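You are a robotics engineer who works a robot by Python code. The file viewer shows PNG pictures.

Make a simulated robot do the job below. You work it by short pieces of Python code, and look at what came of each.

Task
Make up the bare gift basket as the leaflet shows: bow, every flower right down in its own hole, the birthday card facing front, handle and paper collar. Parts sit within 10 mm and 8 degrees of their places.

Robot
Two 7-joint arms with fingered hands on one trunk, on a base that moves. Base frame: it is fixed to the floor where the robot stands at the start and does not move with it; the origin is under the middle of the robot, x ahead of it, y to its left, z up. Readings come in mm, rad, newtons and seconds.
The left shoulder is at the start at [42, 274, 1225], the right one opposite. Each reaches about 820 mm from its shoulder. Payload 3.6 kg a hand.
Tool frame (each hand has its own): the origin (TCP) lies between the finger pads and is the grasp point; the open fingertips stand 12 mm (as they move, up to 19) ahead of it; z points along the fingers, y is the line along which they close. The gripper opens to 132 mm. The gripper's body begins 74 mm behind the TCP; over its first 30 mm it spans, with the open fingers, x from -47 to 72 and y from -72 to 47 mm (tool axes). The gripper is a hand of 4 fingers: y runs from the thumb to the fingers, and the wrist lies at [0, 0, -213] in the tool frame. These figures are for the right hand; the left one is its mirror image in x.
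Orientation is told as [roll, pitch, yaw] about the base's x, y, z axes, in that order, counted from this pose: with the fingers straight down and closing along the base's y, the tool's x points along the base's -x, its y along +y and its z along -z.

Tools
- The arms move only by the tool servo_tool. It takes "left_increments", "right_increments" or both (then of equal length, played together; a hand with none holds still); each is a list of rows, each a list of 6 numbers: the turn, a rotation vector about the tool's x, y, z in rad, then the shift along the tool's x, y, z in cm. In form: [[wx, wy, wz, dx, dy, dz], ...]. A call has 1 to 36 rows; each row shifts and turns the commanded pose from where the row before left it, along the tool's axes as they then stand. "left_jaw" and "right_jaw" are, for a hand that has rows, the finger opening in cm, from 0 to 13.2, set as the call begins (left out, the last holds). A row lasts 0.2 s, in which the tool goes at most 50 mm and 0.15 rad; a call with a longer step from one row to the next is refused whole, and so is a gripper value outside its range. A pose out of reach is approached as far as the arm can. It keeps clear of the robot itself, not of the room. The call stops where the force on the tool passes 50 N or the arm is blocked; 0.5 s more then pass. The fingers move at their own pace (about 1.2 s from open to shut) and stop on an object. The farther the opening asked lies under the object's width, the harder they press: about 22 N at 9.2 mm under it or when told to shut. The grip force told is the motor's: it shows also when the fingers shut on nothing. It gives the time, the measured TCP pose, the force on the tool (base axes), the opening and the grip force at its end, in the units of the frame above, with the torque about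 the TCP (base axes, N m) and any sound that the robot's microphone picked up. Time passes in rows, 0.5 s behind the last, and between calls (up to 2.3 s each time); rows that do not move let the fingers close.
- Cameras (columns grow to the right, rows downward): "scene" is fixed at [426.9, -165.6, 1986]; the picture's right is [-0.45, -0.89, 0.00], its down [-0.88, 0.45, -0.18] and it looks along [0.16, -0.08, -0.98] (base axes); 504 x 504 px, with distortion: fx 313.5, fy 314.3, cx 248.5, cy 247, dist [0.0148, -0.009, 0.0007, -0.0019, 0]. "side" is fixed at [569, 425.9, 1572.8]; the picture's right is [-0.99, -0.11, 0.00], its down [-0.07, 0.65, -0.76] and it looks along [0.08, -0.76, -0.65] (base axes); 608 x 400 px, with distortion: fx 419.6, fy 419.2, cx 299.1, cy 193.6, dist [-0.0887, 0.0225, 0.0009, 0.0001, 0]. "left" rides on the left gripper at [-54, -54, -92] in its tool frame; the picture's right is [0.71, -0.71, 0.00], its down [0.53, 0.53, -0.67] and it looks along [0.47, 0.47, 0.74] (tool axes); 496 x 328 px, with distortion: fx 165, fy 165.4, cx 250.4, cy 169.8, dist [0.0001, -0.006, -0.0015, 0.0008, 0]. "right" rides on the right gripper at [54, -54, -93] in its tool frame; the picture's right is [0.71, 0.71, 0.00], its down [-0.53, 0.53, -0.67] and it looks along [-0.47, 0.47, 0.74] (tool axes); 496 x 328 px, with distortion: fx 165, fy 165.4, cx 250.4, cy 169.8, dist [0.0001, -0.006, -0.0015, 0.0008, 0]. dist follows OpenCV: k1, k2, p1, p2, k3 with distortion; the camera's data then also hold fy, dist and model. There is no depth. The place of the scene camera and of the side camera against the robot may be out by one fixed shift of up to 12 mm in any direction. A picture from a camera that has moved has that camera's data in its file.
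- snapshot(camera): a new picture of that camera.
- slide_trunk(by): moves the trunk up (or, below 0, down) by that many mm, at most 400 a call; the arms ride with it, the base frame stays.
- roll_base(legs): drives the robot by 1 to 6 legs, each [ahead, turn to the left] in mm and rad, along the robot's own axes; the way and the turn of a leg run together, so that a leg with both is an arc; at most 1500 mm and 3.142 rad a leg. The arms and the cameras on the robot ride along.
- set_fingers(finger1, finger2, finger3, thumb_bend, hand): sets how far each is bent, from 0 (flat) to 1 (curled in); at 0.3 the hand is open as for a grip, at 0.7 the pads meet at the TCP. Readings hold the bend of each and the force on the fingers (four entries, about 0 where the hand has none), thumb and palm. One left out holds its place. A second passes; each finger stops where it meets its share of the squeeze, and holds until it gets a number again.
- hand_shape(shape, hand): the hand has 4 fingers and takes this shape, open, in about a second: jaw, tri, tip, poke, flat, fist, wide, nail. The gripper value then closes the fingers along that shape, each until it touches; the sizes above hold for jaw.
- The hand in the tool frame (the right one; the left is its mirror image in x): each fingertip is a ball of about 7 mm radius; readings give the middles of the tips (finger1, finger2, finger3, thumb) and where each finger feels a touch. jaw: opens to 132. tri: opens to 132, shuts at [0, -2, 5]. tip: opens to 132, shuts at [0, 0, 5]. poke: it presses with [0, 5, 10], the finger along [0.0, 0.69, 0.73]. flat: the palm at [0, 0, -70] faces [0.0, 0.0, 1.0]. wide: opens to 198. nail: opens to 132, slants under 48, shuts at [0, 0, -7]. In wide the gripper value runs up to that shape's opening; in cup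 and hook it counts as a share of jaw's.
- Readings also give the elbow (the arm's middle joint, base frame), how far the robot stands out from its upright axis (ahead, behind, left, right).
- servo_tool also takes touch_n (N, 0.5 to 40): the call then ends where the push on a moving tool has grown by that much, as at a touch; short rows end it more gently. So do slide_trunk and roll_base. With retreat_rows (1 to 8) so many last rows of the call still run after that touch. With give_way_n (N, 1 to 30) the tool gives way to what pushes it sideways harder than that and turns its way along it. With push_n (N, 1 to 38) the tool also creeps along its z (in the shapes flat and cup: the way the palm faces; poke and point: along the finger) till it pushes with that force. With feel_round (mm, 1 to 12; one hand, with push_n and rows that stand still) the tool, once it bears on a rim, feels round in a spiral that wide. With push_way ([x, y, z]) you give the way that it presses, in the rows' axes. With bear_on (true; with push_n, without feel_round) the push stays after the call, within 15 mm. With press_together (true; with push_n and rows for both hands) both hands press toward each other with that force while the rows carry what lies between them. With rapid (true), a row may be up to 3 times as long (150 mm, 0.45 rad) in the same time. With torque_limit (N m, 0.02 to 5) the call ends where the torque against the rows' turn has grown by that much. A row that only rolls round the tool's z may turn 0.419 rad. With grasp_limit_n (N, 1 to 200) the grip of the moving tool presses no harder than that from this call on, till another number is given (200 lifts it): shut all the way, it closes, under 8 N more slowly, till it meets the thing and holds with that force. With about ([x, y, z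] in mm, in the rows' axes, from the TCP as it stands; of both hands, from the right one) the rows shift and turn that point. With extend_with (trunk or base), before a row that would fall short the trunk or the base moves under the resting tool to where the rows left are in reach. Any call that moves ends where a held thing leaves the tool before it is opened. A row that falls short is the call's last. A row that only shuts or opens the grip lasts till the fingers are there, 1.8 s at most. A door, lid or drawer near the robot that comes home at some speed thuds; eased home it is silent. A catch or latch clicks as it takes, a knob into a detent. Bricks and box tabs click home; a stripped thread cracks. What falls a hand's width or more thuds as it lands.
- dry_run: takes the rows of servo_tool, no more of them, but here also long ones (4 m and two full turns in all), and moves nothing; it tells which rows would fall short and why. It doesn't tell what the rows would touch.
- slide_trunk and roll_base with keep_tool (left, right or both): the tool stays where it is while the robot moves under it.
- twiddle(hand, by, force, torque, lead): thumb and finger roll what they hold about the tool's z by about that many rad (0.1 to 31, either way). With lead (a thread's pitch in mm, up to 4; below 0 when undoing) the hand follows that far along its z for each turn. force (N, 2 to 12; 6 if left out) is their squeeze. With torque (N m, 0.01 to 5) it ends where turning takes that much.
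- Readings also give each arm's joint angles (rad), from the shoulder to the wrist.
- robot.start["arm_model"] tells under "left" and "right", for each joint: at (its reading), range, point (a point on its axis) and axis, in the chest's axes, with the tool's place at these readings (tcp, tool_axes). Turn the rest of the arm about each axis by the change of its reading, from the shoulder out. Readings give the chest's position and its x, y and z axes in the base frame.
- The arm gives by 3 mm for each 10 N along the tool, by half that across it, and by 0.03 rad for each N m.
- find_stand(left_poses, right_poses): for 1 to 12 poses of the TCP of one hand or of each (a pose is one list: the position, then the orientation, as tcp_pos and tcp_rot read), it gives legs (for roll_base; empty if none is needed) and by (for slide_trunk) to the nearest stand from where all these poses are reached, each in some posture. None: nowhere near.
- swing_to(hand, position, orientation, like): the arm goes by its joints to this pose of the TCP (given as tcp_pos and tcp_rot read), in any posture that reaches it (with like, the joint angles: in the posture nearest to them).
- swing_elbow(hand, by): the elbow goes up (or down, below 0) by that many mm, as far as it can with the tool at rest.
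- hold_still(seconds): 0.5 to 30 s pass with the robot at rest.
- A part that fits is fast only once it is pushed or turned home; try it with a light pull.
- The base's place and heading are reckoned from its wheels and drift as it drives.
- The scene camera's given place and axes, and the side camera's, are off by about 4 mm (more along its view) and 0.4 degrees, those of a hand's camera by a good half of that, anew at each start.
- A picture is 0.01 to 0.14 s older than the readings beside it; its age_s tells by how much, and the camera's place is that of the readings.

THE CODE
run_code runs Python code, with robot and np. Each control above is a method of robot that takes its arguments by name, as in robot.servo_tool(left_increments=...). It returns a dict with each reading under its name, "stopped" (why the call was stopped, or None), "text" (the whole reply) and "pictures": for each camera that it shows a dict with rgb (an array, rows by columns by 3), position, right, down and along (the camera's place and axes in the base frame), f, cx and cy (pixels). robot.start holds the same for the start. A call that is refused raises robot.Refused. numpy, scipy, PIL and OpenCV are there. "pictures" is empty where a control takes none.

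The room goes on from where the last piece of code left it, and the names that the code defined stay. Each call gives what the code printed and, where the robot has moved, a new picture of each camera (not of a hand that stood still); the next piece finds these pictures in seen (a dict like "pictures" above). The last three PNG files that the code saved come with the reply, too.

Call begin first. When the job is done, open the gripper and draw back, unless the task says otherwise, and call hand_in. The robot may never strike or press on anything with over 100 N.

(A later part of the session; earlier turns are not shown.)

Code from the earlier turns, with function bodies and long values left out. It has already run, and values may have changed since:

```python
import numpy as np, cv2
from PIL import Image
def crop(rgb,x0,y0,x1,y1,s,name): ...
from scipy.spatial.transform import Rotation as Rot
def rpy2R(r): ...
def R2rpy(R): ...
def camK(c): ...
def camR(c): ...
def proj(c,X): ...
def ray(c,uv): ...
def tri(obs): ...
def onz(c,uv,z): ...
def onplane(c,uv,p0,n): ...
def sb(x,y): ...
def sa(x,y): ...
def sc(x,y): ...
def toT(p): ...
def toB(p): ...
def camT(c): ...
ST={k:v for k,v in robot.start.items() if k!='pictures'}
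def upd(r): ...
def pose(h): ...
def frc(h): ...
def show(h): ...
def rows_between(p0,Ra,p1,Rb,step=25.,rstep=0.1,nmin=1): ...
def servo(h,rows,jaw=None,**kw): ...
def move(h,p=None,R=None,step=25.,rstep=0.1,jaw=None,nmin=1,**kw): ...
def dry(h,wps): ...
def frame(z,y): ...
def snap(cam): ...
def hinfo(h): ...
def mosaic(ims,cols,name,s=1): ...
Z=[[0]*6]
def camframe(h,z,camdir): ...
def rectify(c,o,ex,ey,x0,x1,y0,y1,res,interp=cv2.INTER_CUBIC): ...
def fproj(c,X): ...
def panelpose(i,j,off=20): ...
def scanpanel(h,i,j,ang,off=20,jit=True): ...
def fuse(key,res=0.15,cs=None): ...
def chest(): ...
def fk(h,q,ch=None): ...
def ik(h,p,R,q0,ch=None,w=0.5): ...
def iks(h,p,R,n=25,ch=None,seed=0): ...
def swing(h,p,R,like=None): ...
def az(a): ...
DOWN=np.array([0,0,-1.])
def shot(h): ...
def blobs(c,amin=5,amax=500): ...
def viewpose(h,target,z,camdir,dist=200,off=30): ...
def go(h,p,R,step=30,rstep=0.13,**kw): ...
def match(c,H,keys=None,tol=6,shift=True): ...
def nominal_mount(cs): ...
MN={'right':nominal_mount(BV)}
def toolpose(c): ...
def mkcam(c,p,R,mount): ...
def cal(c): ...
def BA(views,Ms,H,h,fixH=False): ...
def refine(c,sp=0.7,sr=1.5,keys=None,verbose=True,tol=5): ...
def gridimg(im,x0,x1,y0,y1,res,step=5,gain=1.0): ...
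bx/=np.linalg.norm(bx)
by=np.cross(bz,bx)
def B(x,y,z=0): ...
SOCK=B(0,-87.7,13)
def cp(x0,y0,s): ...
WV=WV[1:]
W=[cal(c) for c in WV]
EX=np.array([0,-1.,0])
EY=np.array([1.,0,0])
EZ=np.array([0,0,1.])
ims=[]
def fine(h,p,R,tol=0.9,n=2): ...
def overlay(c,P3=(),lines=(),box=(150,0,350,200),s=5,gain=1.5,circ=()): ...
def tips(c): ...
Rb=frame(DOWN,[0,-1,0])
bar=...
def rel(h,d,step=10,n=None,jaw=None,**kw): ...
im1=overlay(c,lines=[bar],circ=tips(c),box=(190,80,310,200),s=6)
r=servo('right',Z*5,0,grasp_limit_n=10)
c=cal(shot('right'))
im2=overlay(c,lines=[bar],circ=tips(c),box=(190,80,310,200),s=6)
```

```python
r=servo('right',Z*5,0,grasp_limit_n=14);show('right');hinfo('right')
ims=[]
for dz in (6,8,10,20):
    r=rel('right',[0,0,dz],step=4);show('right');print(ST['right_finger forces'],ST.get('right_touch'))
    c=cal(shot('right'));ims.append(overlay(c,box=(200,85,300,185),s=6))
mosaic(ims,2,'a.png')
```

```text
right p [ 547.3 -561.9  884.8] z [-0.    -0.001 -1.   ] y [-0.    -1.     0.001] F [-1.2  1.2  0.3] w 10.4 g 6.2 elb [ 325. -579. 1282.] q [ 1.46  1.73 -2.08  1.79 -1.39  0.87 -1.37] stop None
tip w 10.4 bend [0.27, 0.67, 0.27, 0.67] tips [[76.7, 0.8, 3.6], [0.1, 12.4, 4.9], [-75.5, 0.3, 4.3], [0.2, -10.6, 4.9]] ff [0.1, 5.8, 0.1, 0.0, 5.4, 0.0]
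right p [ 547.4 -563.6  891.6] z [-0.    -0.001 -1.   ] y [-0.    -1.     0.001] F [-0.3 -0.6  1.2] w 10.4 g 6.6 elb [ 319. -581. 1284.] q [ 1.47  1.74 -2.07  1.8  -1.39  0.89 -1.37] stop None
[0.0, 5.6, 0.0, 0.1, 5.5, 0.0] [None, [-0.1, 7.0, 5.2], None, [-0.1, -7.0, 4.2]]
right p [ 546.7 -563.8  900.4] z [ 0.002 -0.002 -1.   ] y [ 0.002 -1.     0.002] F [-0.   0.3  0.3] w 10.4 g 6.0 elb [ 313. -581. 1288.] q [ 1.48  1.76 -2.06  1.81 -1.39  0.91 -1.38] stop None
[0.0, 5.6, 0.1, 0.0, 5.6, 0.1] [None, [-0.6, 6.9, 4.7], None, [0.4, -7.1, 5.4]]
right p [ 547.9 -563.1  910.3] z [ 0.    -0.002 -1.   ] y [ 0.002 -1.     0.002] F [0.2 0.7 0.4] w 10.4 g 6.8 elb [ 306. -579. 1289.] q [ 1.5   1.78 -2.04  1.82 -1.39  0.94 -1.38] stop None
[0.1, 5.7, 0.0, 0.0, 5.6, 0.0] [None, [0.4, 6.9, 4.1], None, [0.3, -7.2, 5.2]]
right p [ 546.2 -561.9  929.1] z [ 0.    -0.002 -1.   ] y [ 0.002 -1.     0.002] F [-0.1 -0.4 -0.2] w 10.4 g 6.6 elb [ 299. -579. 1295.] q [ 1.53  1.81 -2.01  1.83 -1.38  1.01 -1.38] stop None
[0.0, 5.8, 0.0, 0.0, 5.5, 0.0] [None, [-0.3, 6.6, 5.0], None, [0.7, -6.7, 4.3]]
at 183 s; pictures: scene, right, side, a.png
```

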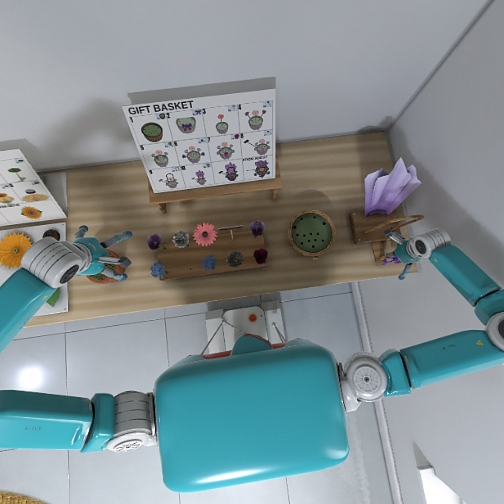

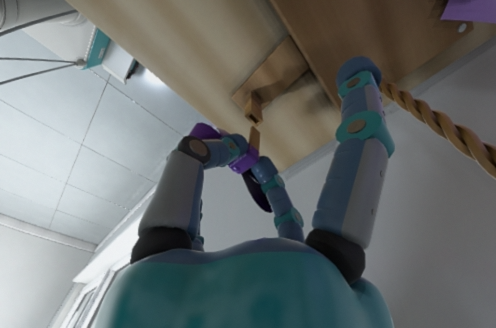

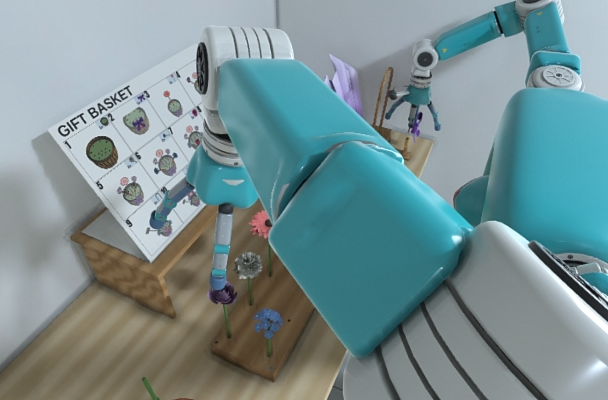

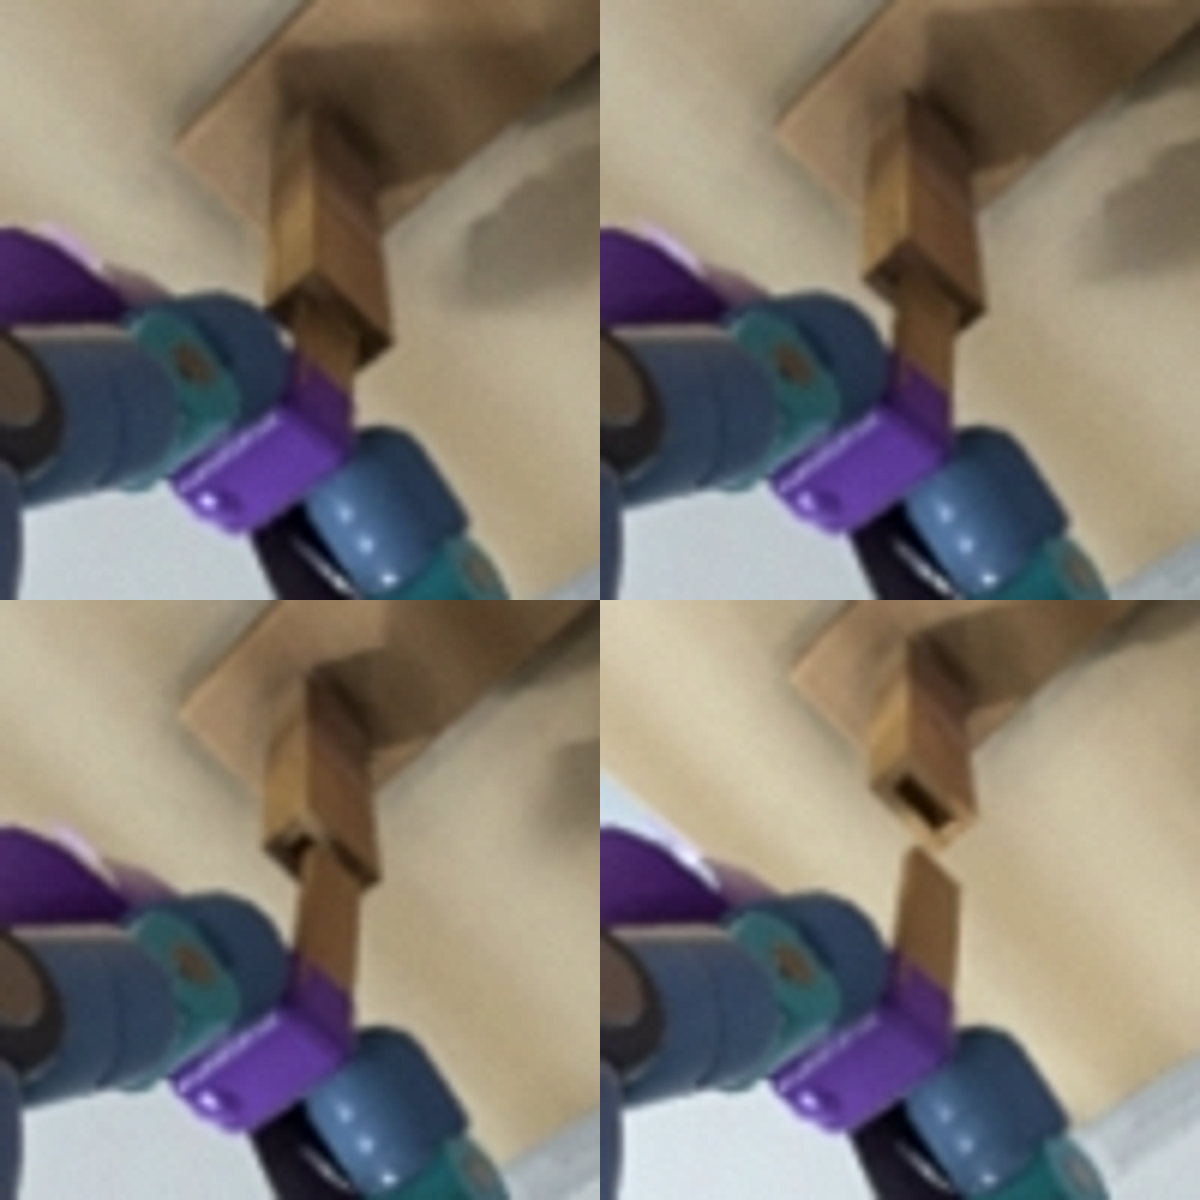

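```python
go('right',[540,-520,960],Rb,step=20)
go('right',[545,-400,1020],Rb,step=25)
go('right',[570,-290,1090],Rb,step=25);show('right')
servo('left',Z*2,0.6)
Ro=camframe('left',[0.1,-1,-0.25],[1,0,0])
print(dry('left',[([540,100,1200],camframe('left',[0.1,-0.6,-0.8],[1,-0.3,0])),([500,-180,1080],Ro)])['text'][:300])
```

```text
right p [ 569.9 -289.5 1088.9] z [ 0.002  0.    -1.   ] y [ 0.001 -1.     0.   ] F [ 0.2 -0.  -0.5] w 11.5 g 6.1 elb [ 402. -522. 1356.] q [ 1.96  1.44 -1.74  2.2  -1.2   1.36 -0.53] stop None
every row is in reach
left fingertips at the last pose, as now bent (base frame): [[418.0, -338.0, 1072.0], [405.0, -334.0, 1071.0], [404.0, -337.0, 1084.0], [417.0, -341.0, 1085.0]]
at 190 s; pictures: scene, right, left, side
```

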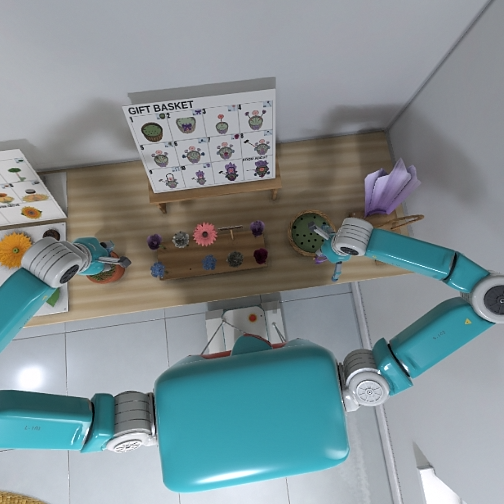

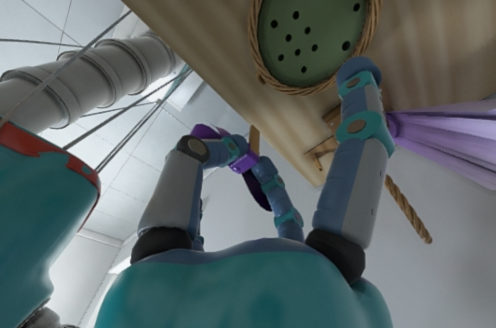

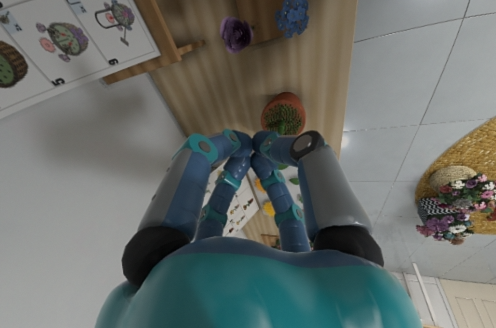

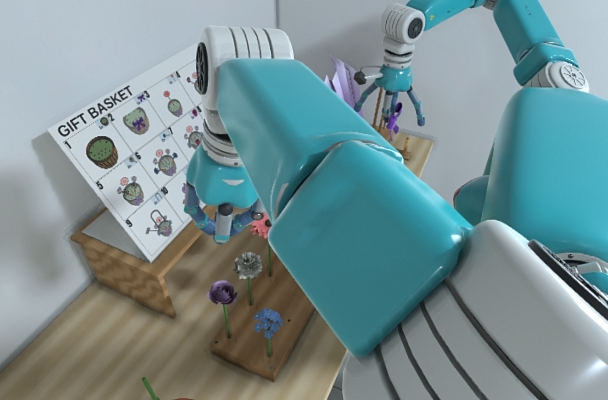

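```python
go('left',[540,100,1200],camframe('left',[0.1,-0.6,-0.8],[1,-0.3,0]))
go('left',[505,-120,1090],Ro,step=25);go('left',[505,-200,1055],Ro,step=15);show('left')
cl=shot('left')
print(cl['tR'].T@(cl['position']-cl['tp']))
cr=cal(shot('right'))
Image.fromarray(gridimg(rectify(cl,[0,cr['p'][1],0],[-1,0,0],EZ,-600,-530,1030,1110,0.08),-600,-530,1030,1110,0.08,5,1.3)).save('a.png');print(cr['p'])
```

```text
left p [ 505.4 -199.4 1053.6] z [ 0.098 -0.965 -0.241] y [-0.699  0.106 -0.707] F [-0.6  0.3  0.7] w 5.5 g 0.0 elb [ 567.  233. 1268.] q [ 1.79  0.32 -1.83  2.03 -0.5  -0.62 -0.14] stop None
[-53.747 -54.264 -92.635]
[ 569.55  -289.54  1089.512]
at 198 s; pictures: scene, left, side, a.png
```

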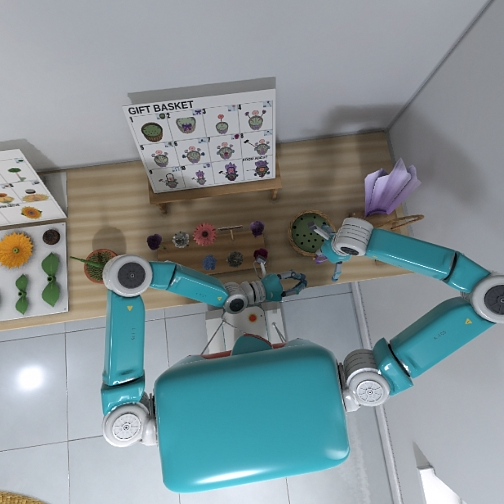

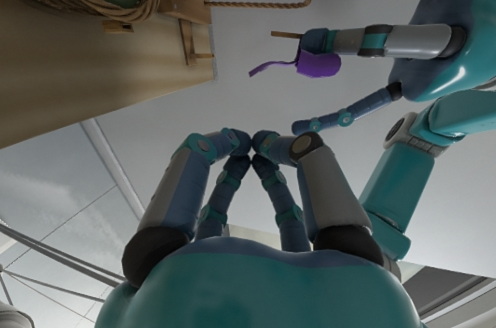

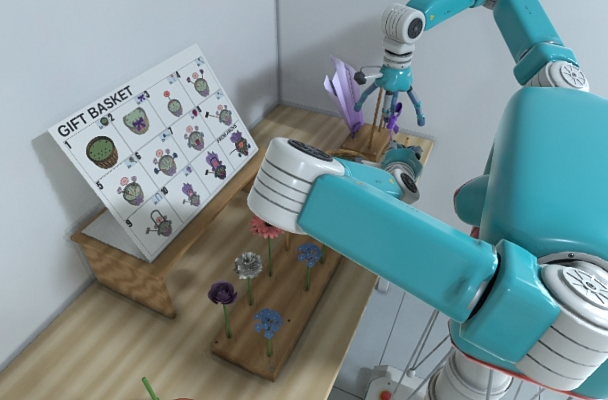

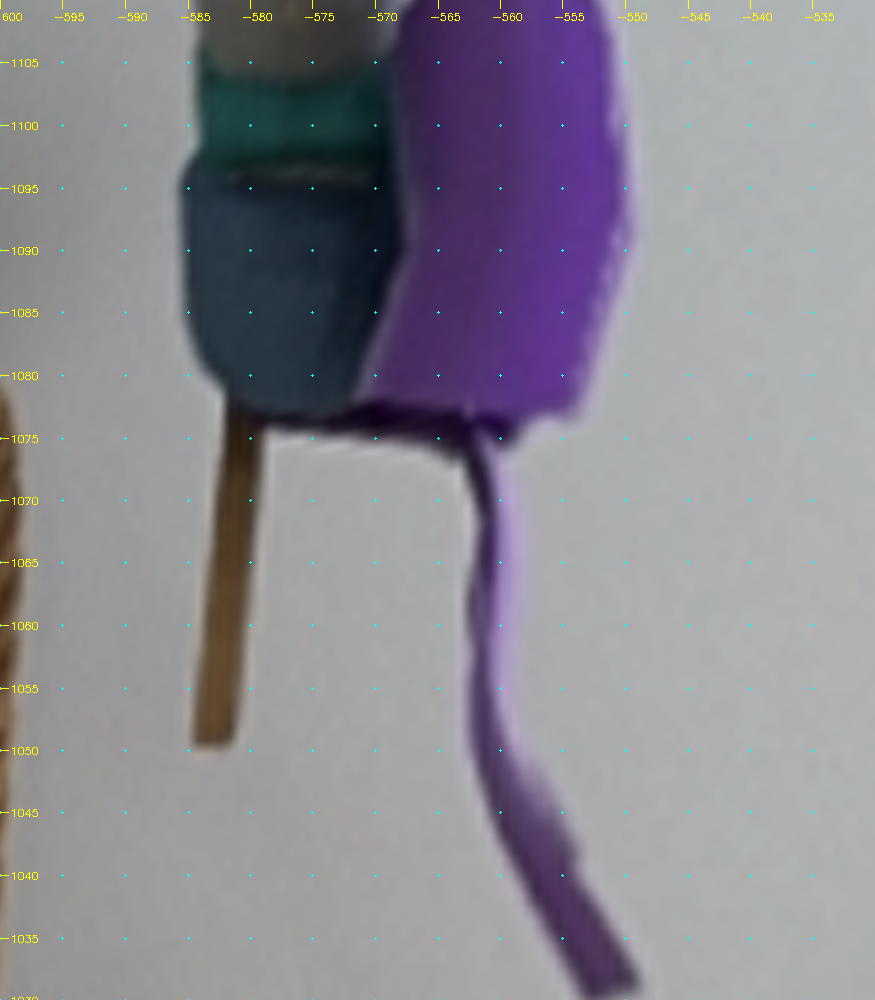

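```python
f=cp(200,85,6)
def intool(c,uv,z):
    X=onplane(c,uv,c['p']+c['R'][:,2]*z,c['R'][:,2]);return c['R'].T@(X-c['p'])
for uv in [(317,247),(360,285),(308,253)]: print(intool(cr,f(*uv),39.2))
for uv in [(305,350),(352,388)]: print(intool(cr,f(*uv),12.5))
go('left',[505,-110,1090],Ro,step=25)
im=overlay(cr,box=(230,110,280,180),s=14)
Image.fromarray(im).save('a.png')
```

```text
[ 6.429 -3.013 39.2  ]
[ 6.651  6.141 39.2  ]
[ 4.801 -3.279 39.2  ]
[ 4.523 -3.778 12.5  ]
[ 4.742  4.86  12.5  ]
at 199 s; pictures: scene, left, side, a.png
```

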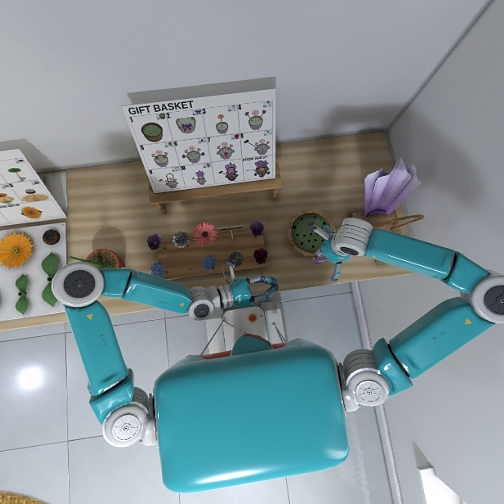

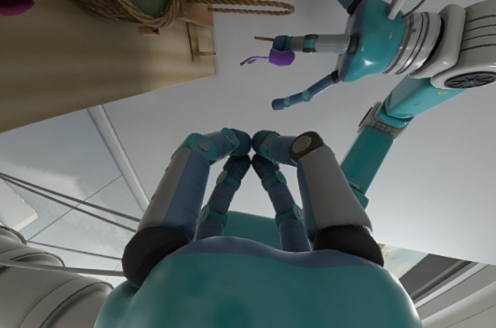

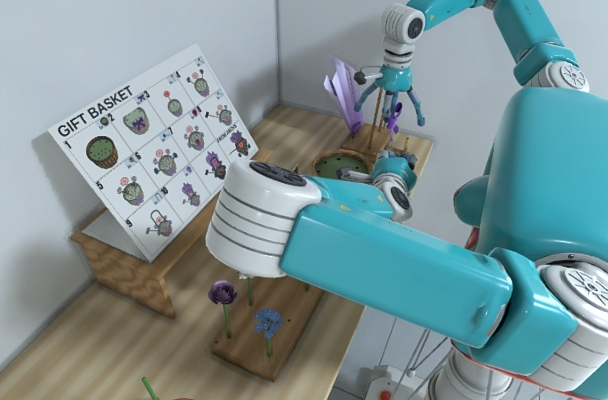

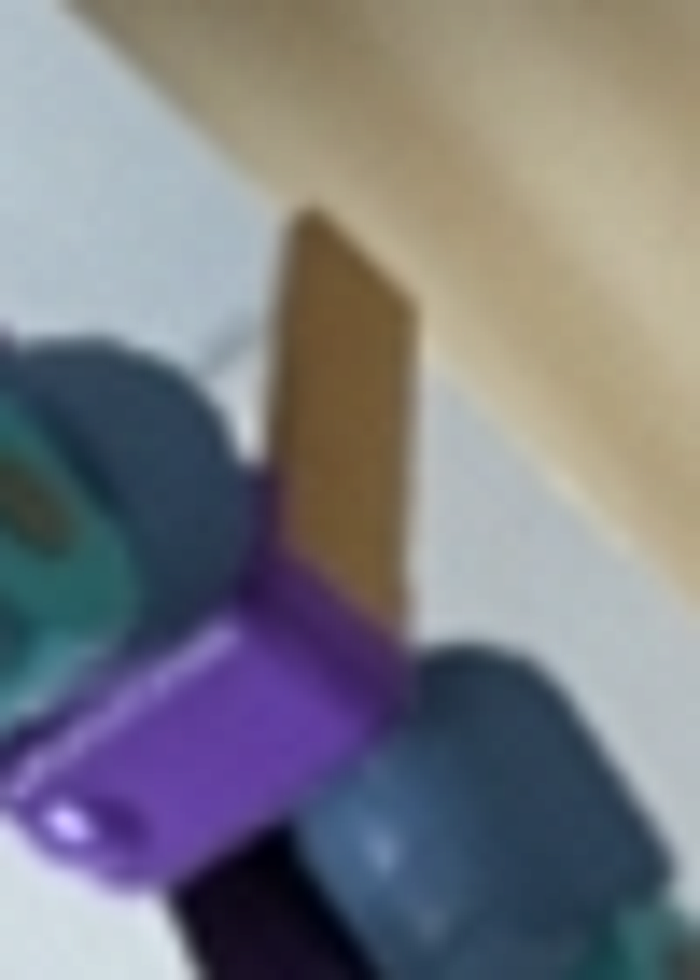

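```python
def tool_for(pt,PR,pw,PW):
    R=PW@PR.T;return np.array(pw)-R@np.array(pt),R
pt=np.array([5.4,1.5,39.2]);PR=frame([0.085,0.03,1],[0,1,0]);PW=frame(DOWN,bx)
p,R=tool_for(pt,PR,SOCK+[0,0,40],PW);go('right',p,R,step=20)
p,R=tool_for(pt,PR,SOCK+[0,0,8],PW);go('right',p,R,step=10);fine('right',p,R)
Ro2=camframe('left',[0.35,-0.85,-0.4],[1,0,0])
go('left',[520,-190,1020],Ro2,step=20);go('left',[528,-212,965],Ro2,step=15);show('left');show('right')
cr=refine(shot('right'));cl=shot('left')
tipw=cr['p']+cr['R']@pt;print('tip-slot',tipw-SOCK)
def rect(c0,a,b,ex,ey): return [c0+ex*a+ey*b,c0-ex*a+ey*b,c0-ex*a-ey*b,c0+ex*a-ey*b,c0+ex*a+ey*b]
PWn=cr['R']@PR
im1=overlay(cr,lines=[rect(SOCK,5.6,2.2,bx,by),rect(tipw,1.5,4.8,PWn[:,0],PWn[:,1])],box=(215,95,295,175),s=9)
im2=gridimg(rectify(cl,[0,SOCK[1],0],[-1,0,0],EZ,-620,-550,865,937,0.1),-620,-550,865,937,0.1,5,1.5)
mosaic([im1,im2],2,'a.png')
```

```text
left p [ 527.5 -211.4  964.7] z [ 0.352 -0.848 -0.396] y [-0.66   0.075 -0.748] F [0.4 0.4 0.1] w 5.5 g 0.1 elb [ 545.  153. 1252.] q [ 1.85  0.06 -1.97  1.9  -0.15 -0.9  -0.28] stop None
right p [ 584.5 -296.5  939.1] z [-0.08   0.03  -0.996] y [-0.023 -0.999 -0.028] F [-0.1 -0.3  0.1] w 10.3 g 5.8 elb [ 451. -507. 1294.] q [ 1.67  1.28 -1.9   2.09 -1.42  1.07 -0.54] stop None
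refine ['G', 'PL', 'WL', 'WR', 'BL', 'BR', 'M', 'HR'] [-1.  -0.3 -1.7  0.3  1.2 -2.3] rms px 0.09
tip-slot [-1.065  0.201  6.52 ]
at 206 s; pictures: scene, right, left, side, a.png
```

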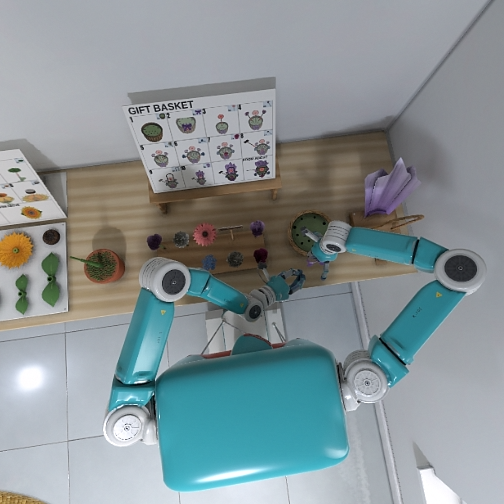

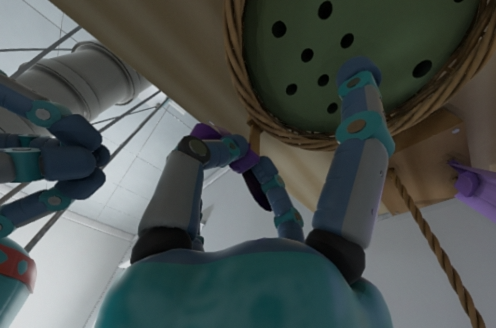

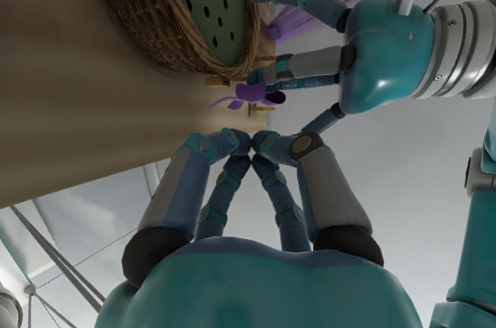

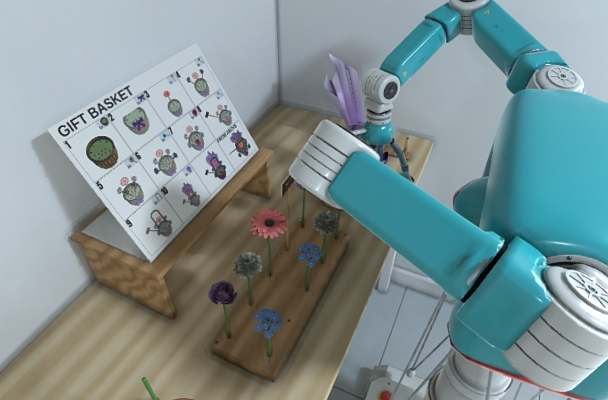

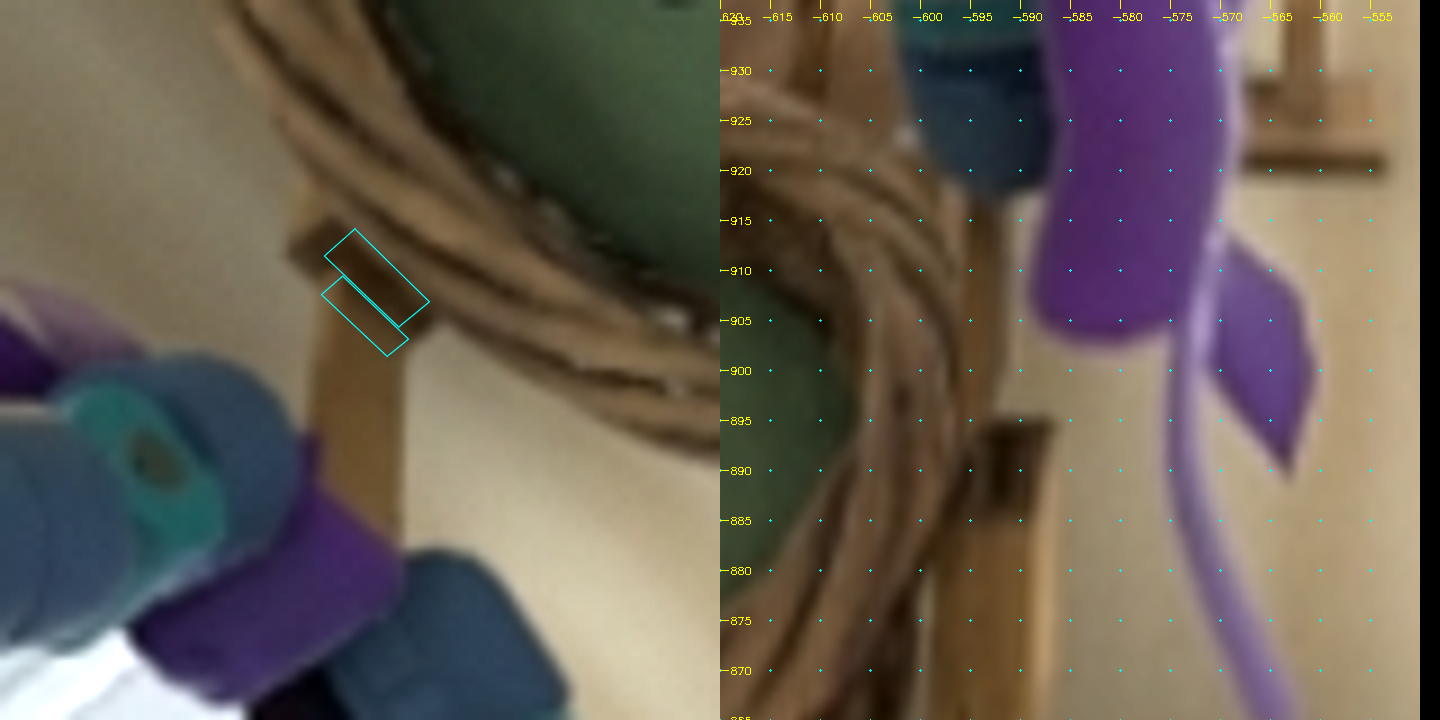

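```python
def avgshot(h,n=4):
    c=shot(h);A=c['rgb'].astype(float)
    for i in range(n-1): A+=snap(h)['rgb']
    c['rgb']=(A/n).round().astype(np.uint8);return c
cr2=refine(avgshot('right'));cl2=avgshot('left')
a=overlay(cr2,box=(230,110,280,180),s=14,gain=2.2)
b=overlay(cl2,box=(200,55,270,125),s=14,gain=1.8)
mosaic([a,b],2,'a.png')
```

```text
refine ['G', 'PL', 'WL', 'WR', 'BL', 'BR', 'M', 'HR'] [-1.  -0.3 -1.7  0.3  1.2 -2.3] rms px 0.09
at 206 s; pictures: a.png
```

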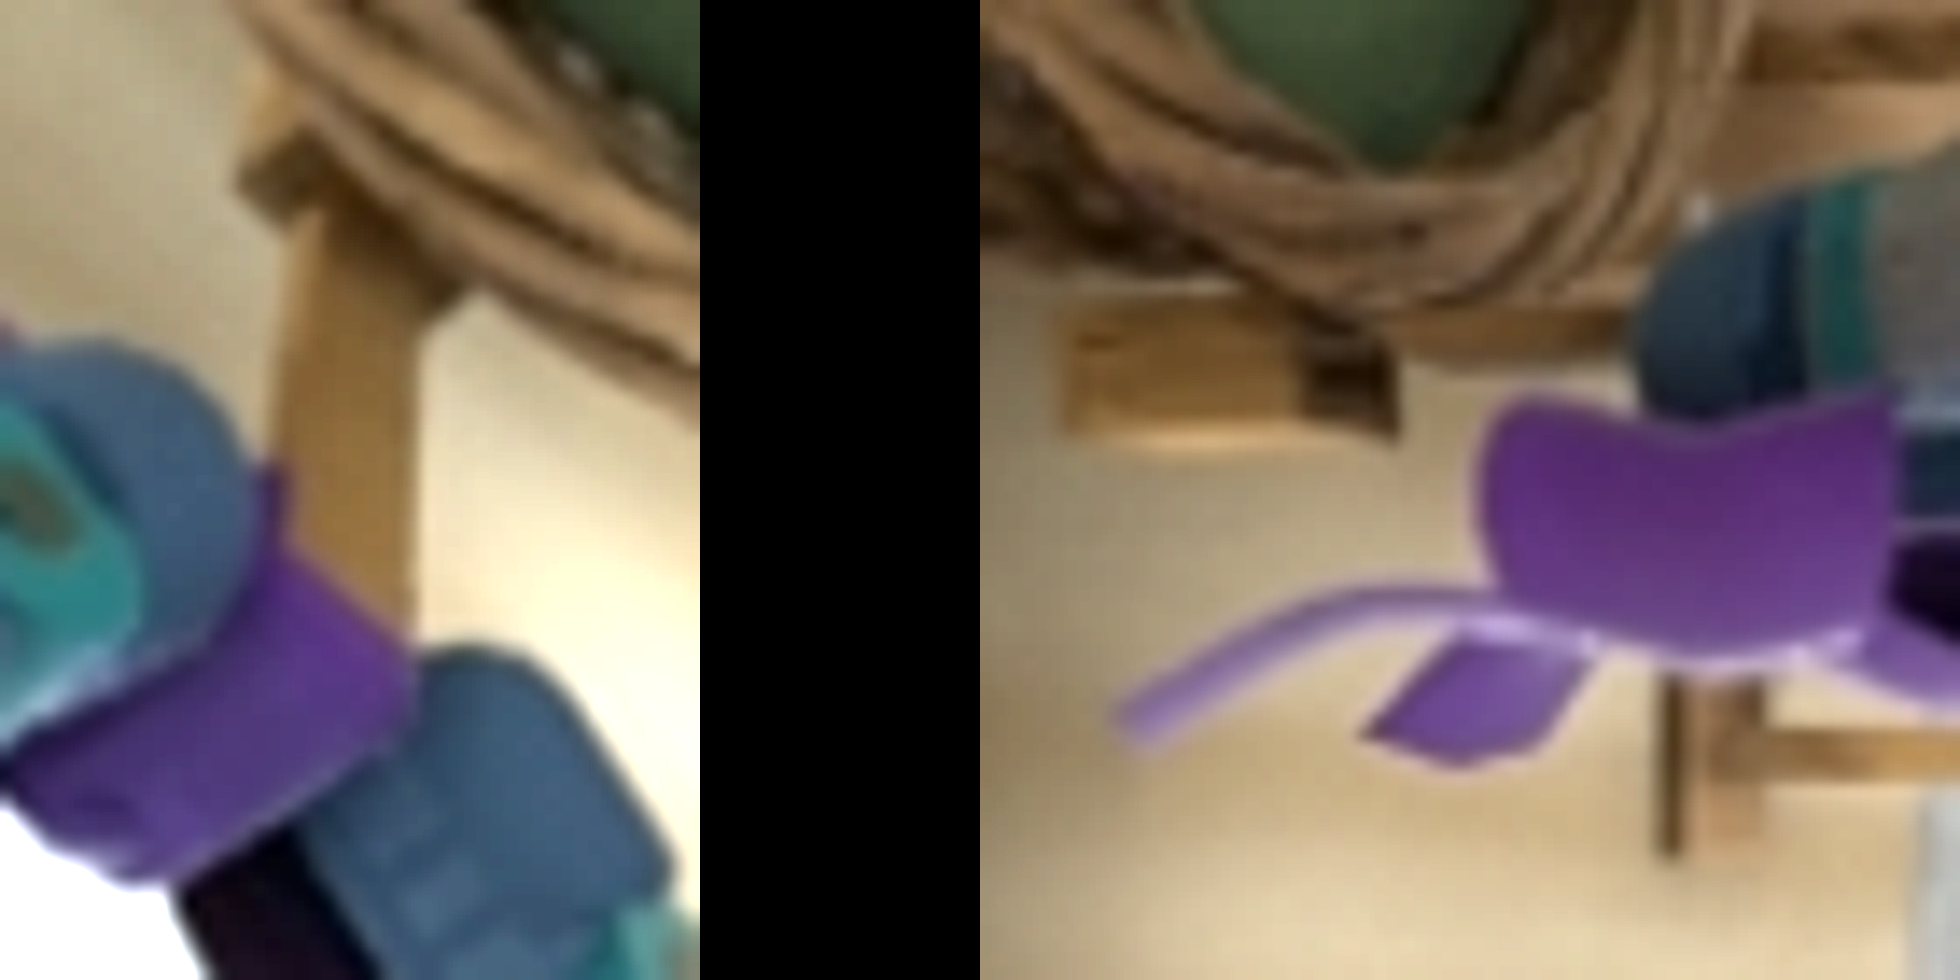

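```python
rel('right',[-0.5,0,-4.5],step=2,touch_n=2);show('right')
def bowlook():
    cr2=refine(avgshot('right',3));cl2=avgshot('left',3)
    print('tip-slot',cr2['p']+cr2['R']@pt-SOCK)
    a=overlay(cr2,box=(230,110,280,160),s=14,gain=2.2)
    b=overlay(cl2,box=(200,60,260,110),s=14,gain=2.0)
    mosaic([a,np.ascontiguousarray(np.rot90(b))],2,'a.png');return cr2,cl2
cr2,cl2=bowlook()
```

```text
right p [ 584.  -297.   933.9] z [-0.082  0.03  -0.996] y [-0.023 -0.999 -0.028] F [-0.7  0.8  0.3] w 10.2 g 5.7 elb [ 456. -507. 1293.] q [ 1.66  1.27 -1.91  2.09 -1.43  1.06 -0.53] stop None
refine ['G', 'PL', 'WL', 'WR', 'BL', 'M', 'HR'] [-0.4 -0.1 -0.9  0.6  1.1 -3.1] rms px 0.08
tip-slot [-1.613  0.775  2.697]
at 207 s; pictures: scene, right, side, a.png
```

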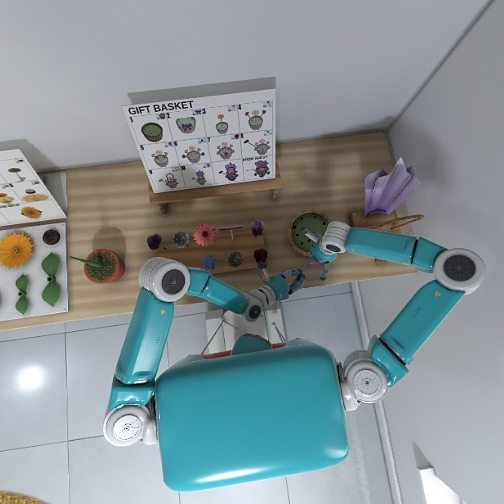

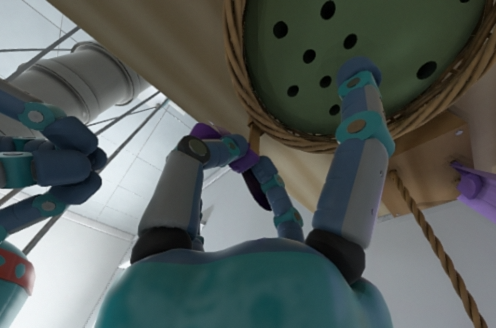

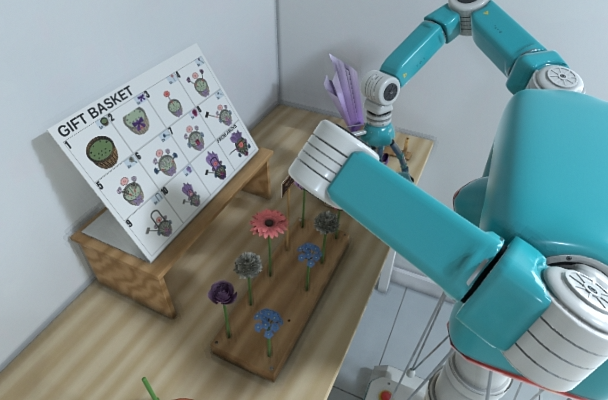

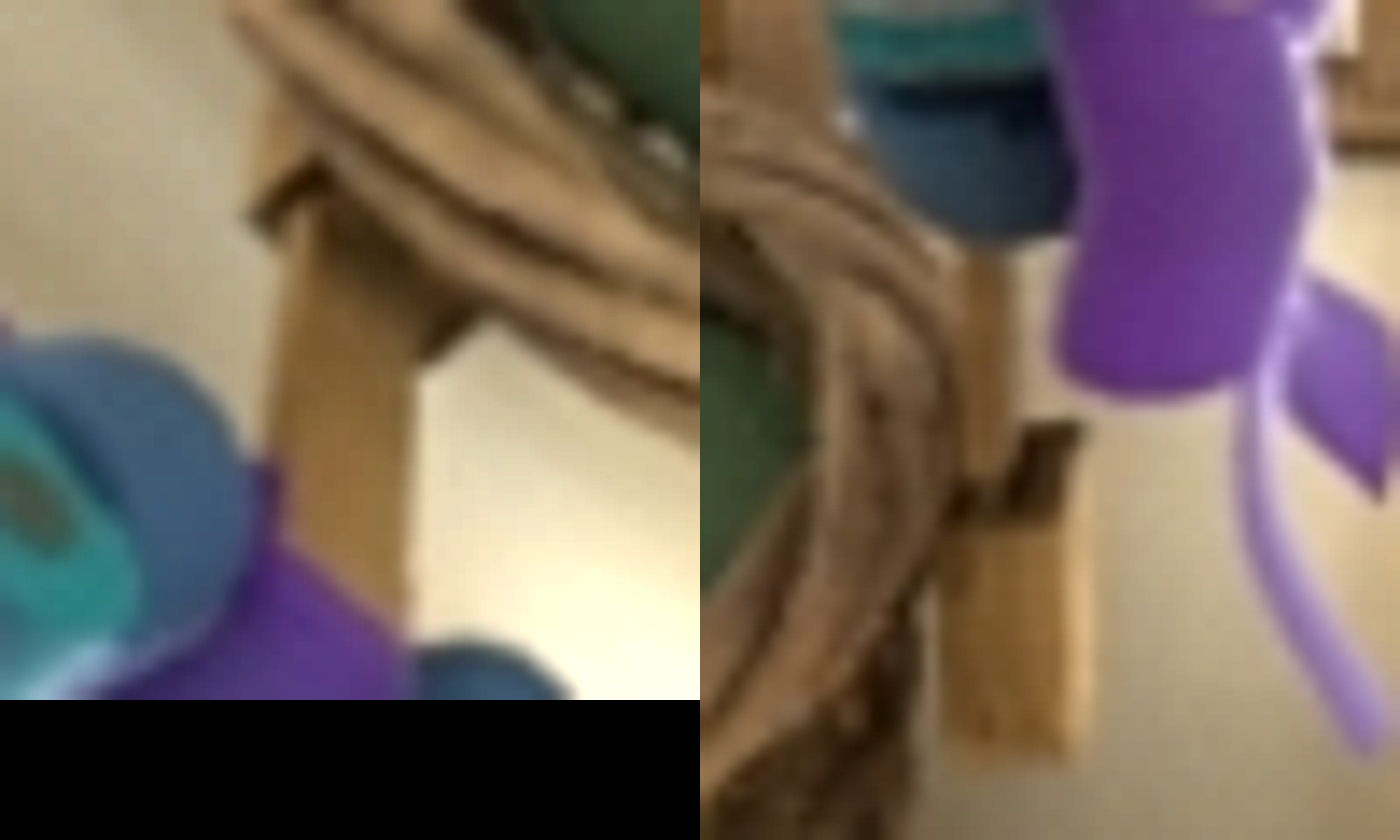

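```python
rel('right',[-0.9,-2.1,0],n=2)
r=rel('right',[0,0,-6],step=1.5,touch_n=2);show('right')
cr2,cl2=bowlook()
```

```text
right p [ 583.6 -299.5  929.5] z [-0.082  0.03  -0.996] y [-0.023 -0.999 -0.028] F [ 0.1 -0.1 -0.1] w 10.2 g 6.6 elb [ 455. -512. 1293.] q [ 1.65  1.27 -1.91  2.09 -1.44  1.05 -0.53] stop None
refine ['G', 'PL', 'WL', 'WR', 'BL', 'M', 'HR'] [-1.3  0.5 -1.1  1.3  1.5 -2.8] rms px 0.32
tip-slot [-2.088 -0.916 -3.14 ]
at 209 s; pictures: scene, right, side, a.png
```

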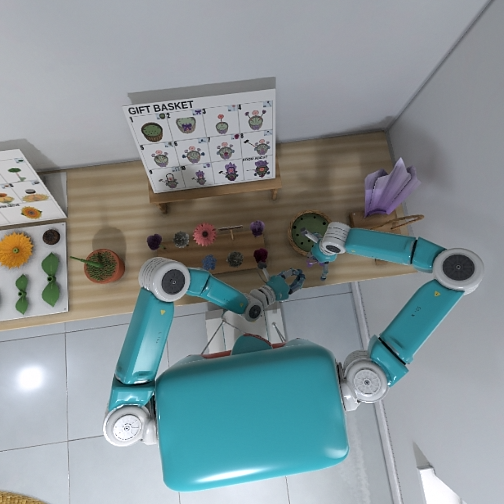

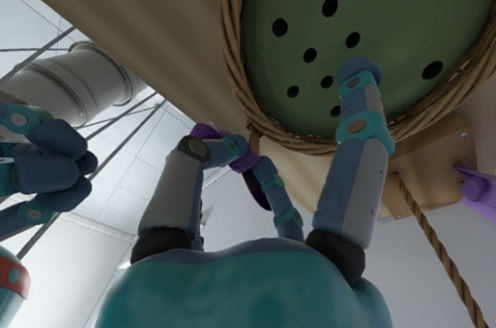

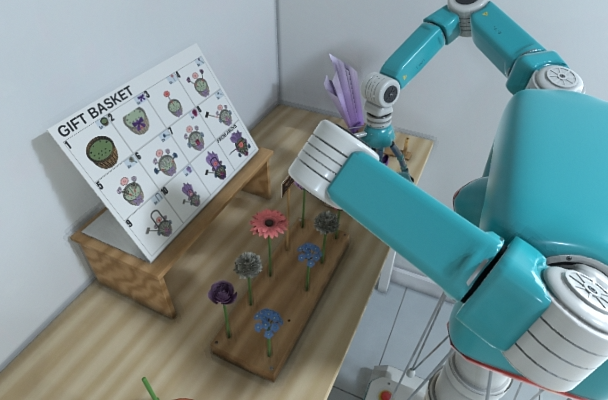

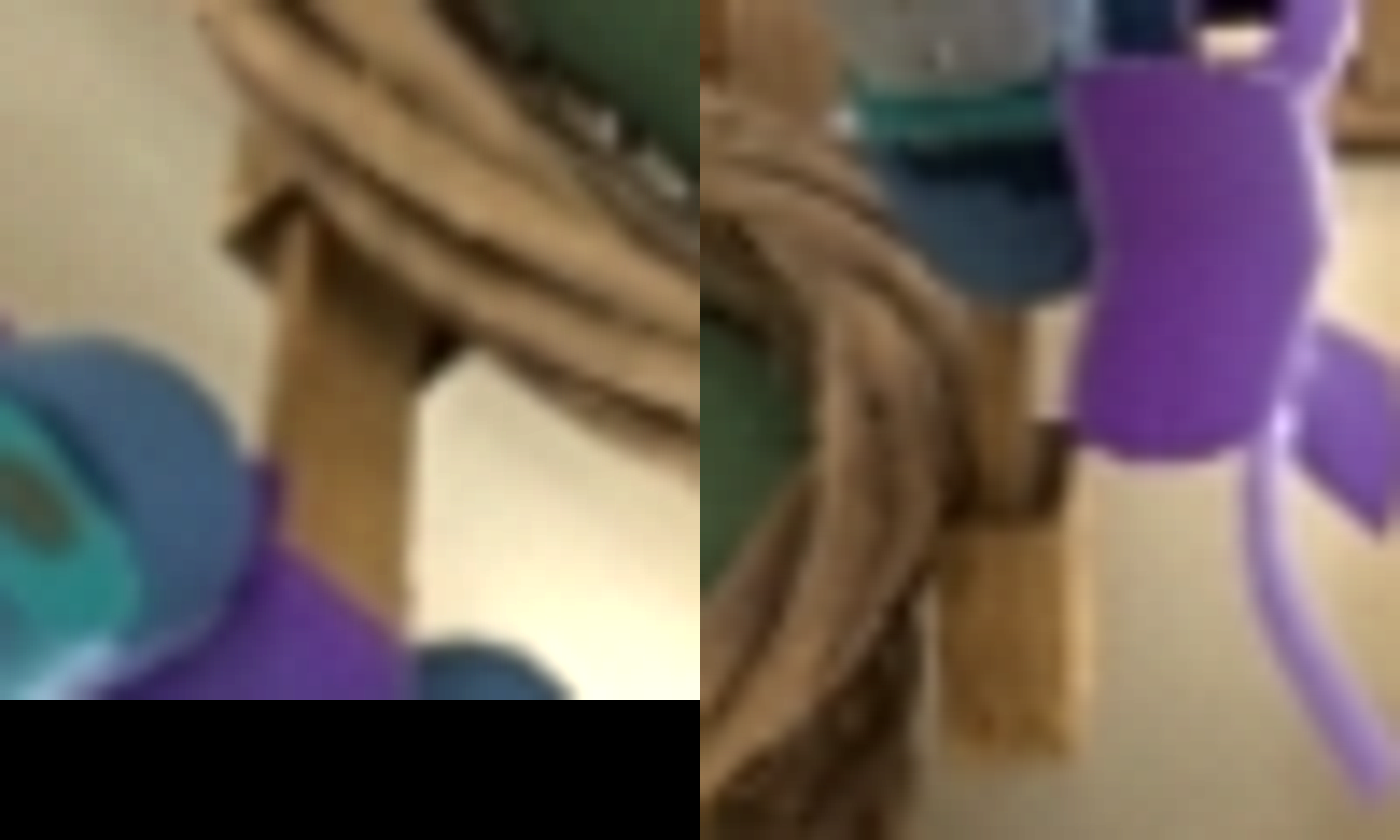

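```python
r=rel('right',[0,0,-12],step=2,touch_n=3);show('right');print(ST['right_finger forces'])
if not r['stopped']:
    r=rel('right',[0,0,-9],step=1,touch_n=3);show('right');print(ST['right_finger forces'])
print([l for l in r['text'].split('\n') if 'sound' in l or 'stop' in l or 'click' in l])
cr2,cl2=bowlook()
```

```text
right p [ 583.7 -299.4  915.4] z [-0.082  0.03  -0.996] y [-0.023 -0.999 -0.028] F [-0.6 -0.7  0.2] w 10.2 g 6.5 elb [ 457. -507. 1285.] q [ 1.64  1.25 -1.94  2.08 -1.46  1.02 -0.52] stop None
[0.1, 5.8, 0.0, 0.1, 5.6, 0.0]
right p [ 583.4 -299.4  908.7] z [-0.08   0.03  -0.996] y [-0.023 -0.999 -0.028] F [ 0.1 -0.3  1. ] w 10.1 g 6.1 elb [ 462. -506. 1281.] q [ 1.62  1.24 -1.94  2.07 -1.48  1.   -0.52] stop None
[0.1, 6.4, 0.0, 0.0, 6.2, 0.0]
[]
refine ['G', 'PL', 'WL', 'BL', 'M', 'HR'] [-1.   0.2 -0.9  1.8  1.6 -2.5] rms px 0.62
tip-slot [ -2.359  -0.859 -23.589]
at 212 s; pictures: scene, right, side, a.png
```

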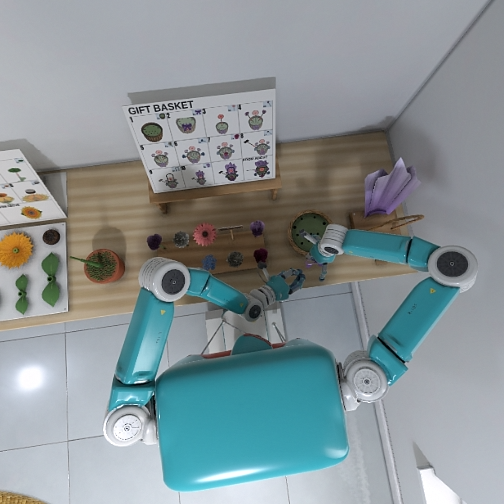

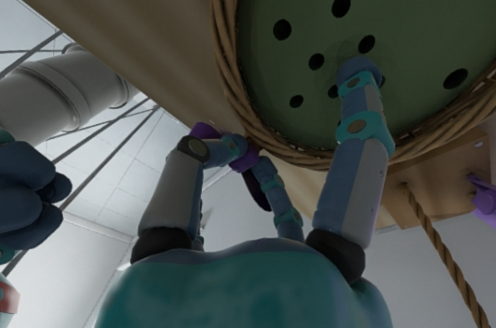

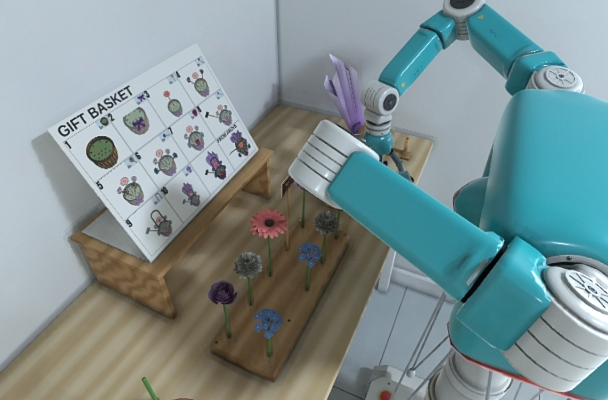

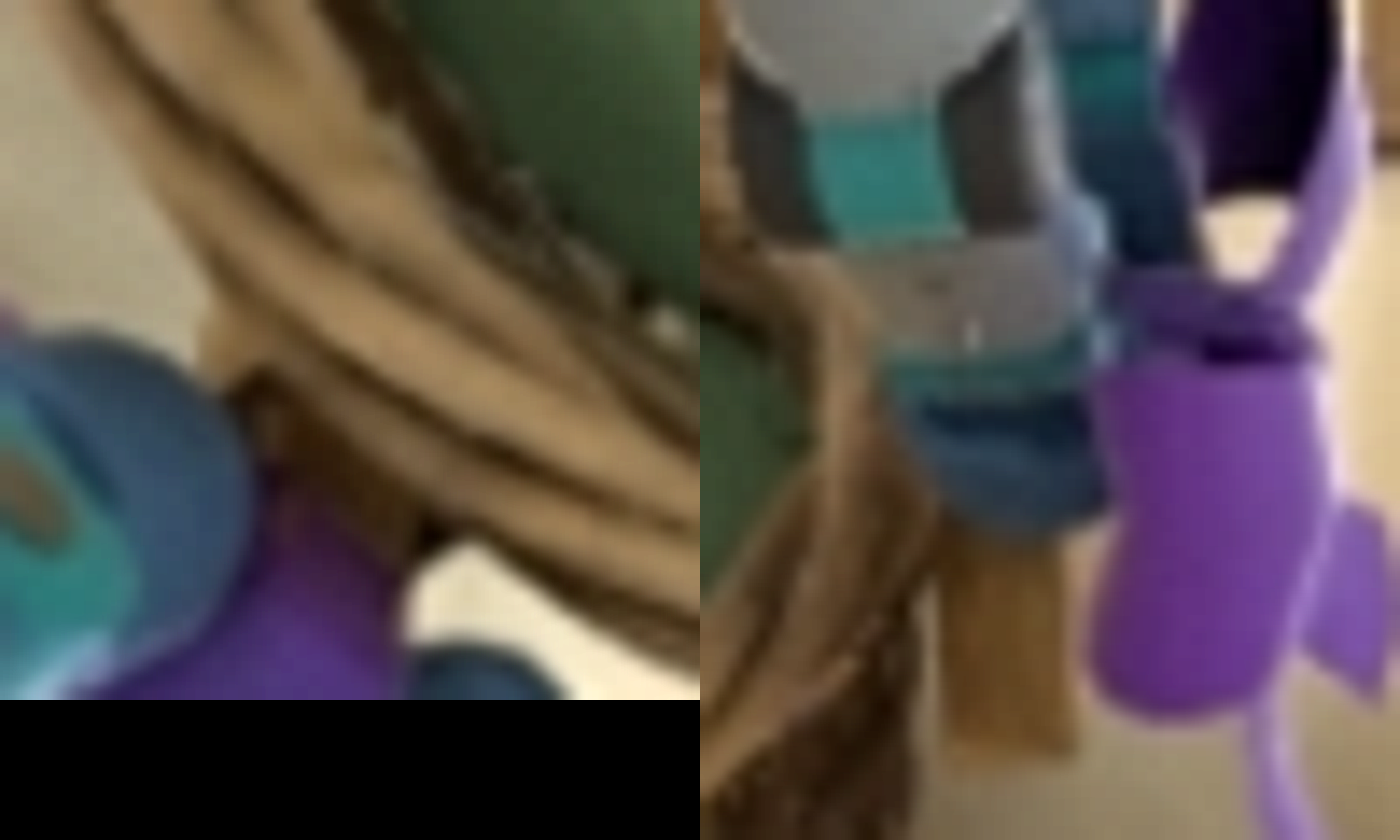

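```python
r=rel('right',[0,0,-4],step=0.5,touch_n=3);show('right');print(ST['right_finger forces'])
r=servo('right',Z*3);print(ST['right_mean force'],pose('right')[0])
```

```text
STOPPED stopped in row 7 (right hand): the force on the tool changed by as much as was asked; the commanded pose now lies on the row's line, as far along as the tool got
right p [ 583.9 -300.   906.3] z [-0.08   0.03  -0.996] y [-0.023 -0.999 -0.028] F [-0.3 -0.5  2.1] w 11.8 g 13.5 elb [ 462. -504. 1280.] q [ 1.62  1.23 -1.94  2.07 -1.48  1.   -0.51] stop stopped in row 7 (right hand): the force on the tool changed by as much as was asked; the commanded pose now lies on the row's line, as far along as the tool got
[0.0, 13.4, 0.0, 0.0, 12.9, 0.0]
[-0.59, -0.26, 2.6] [ 583.969 -300.116  906.3  ]
at 215 s; pictures: scene, side
```

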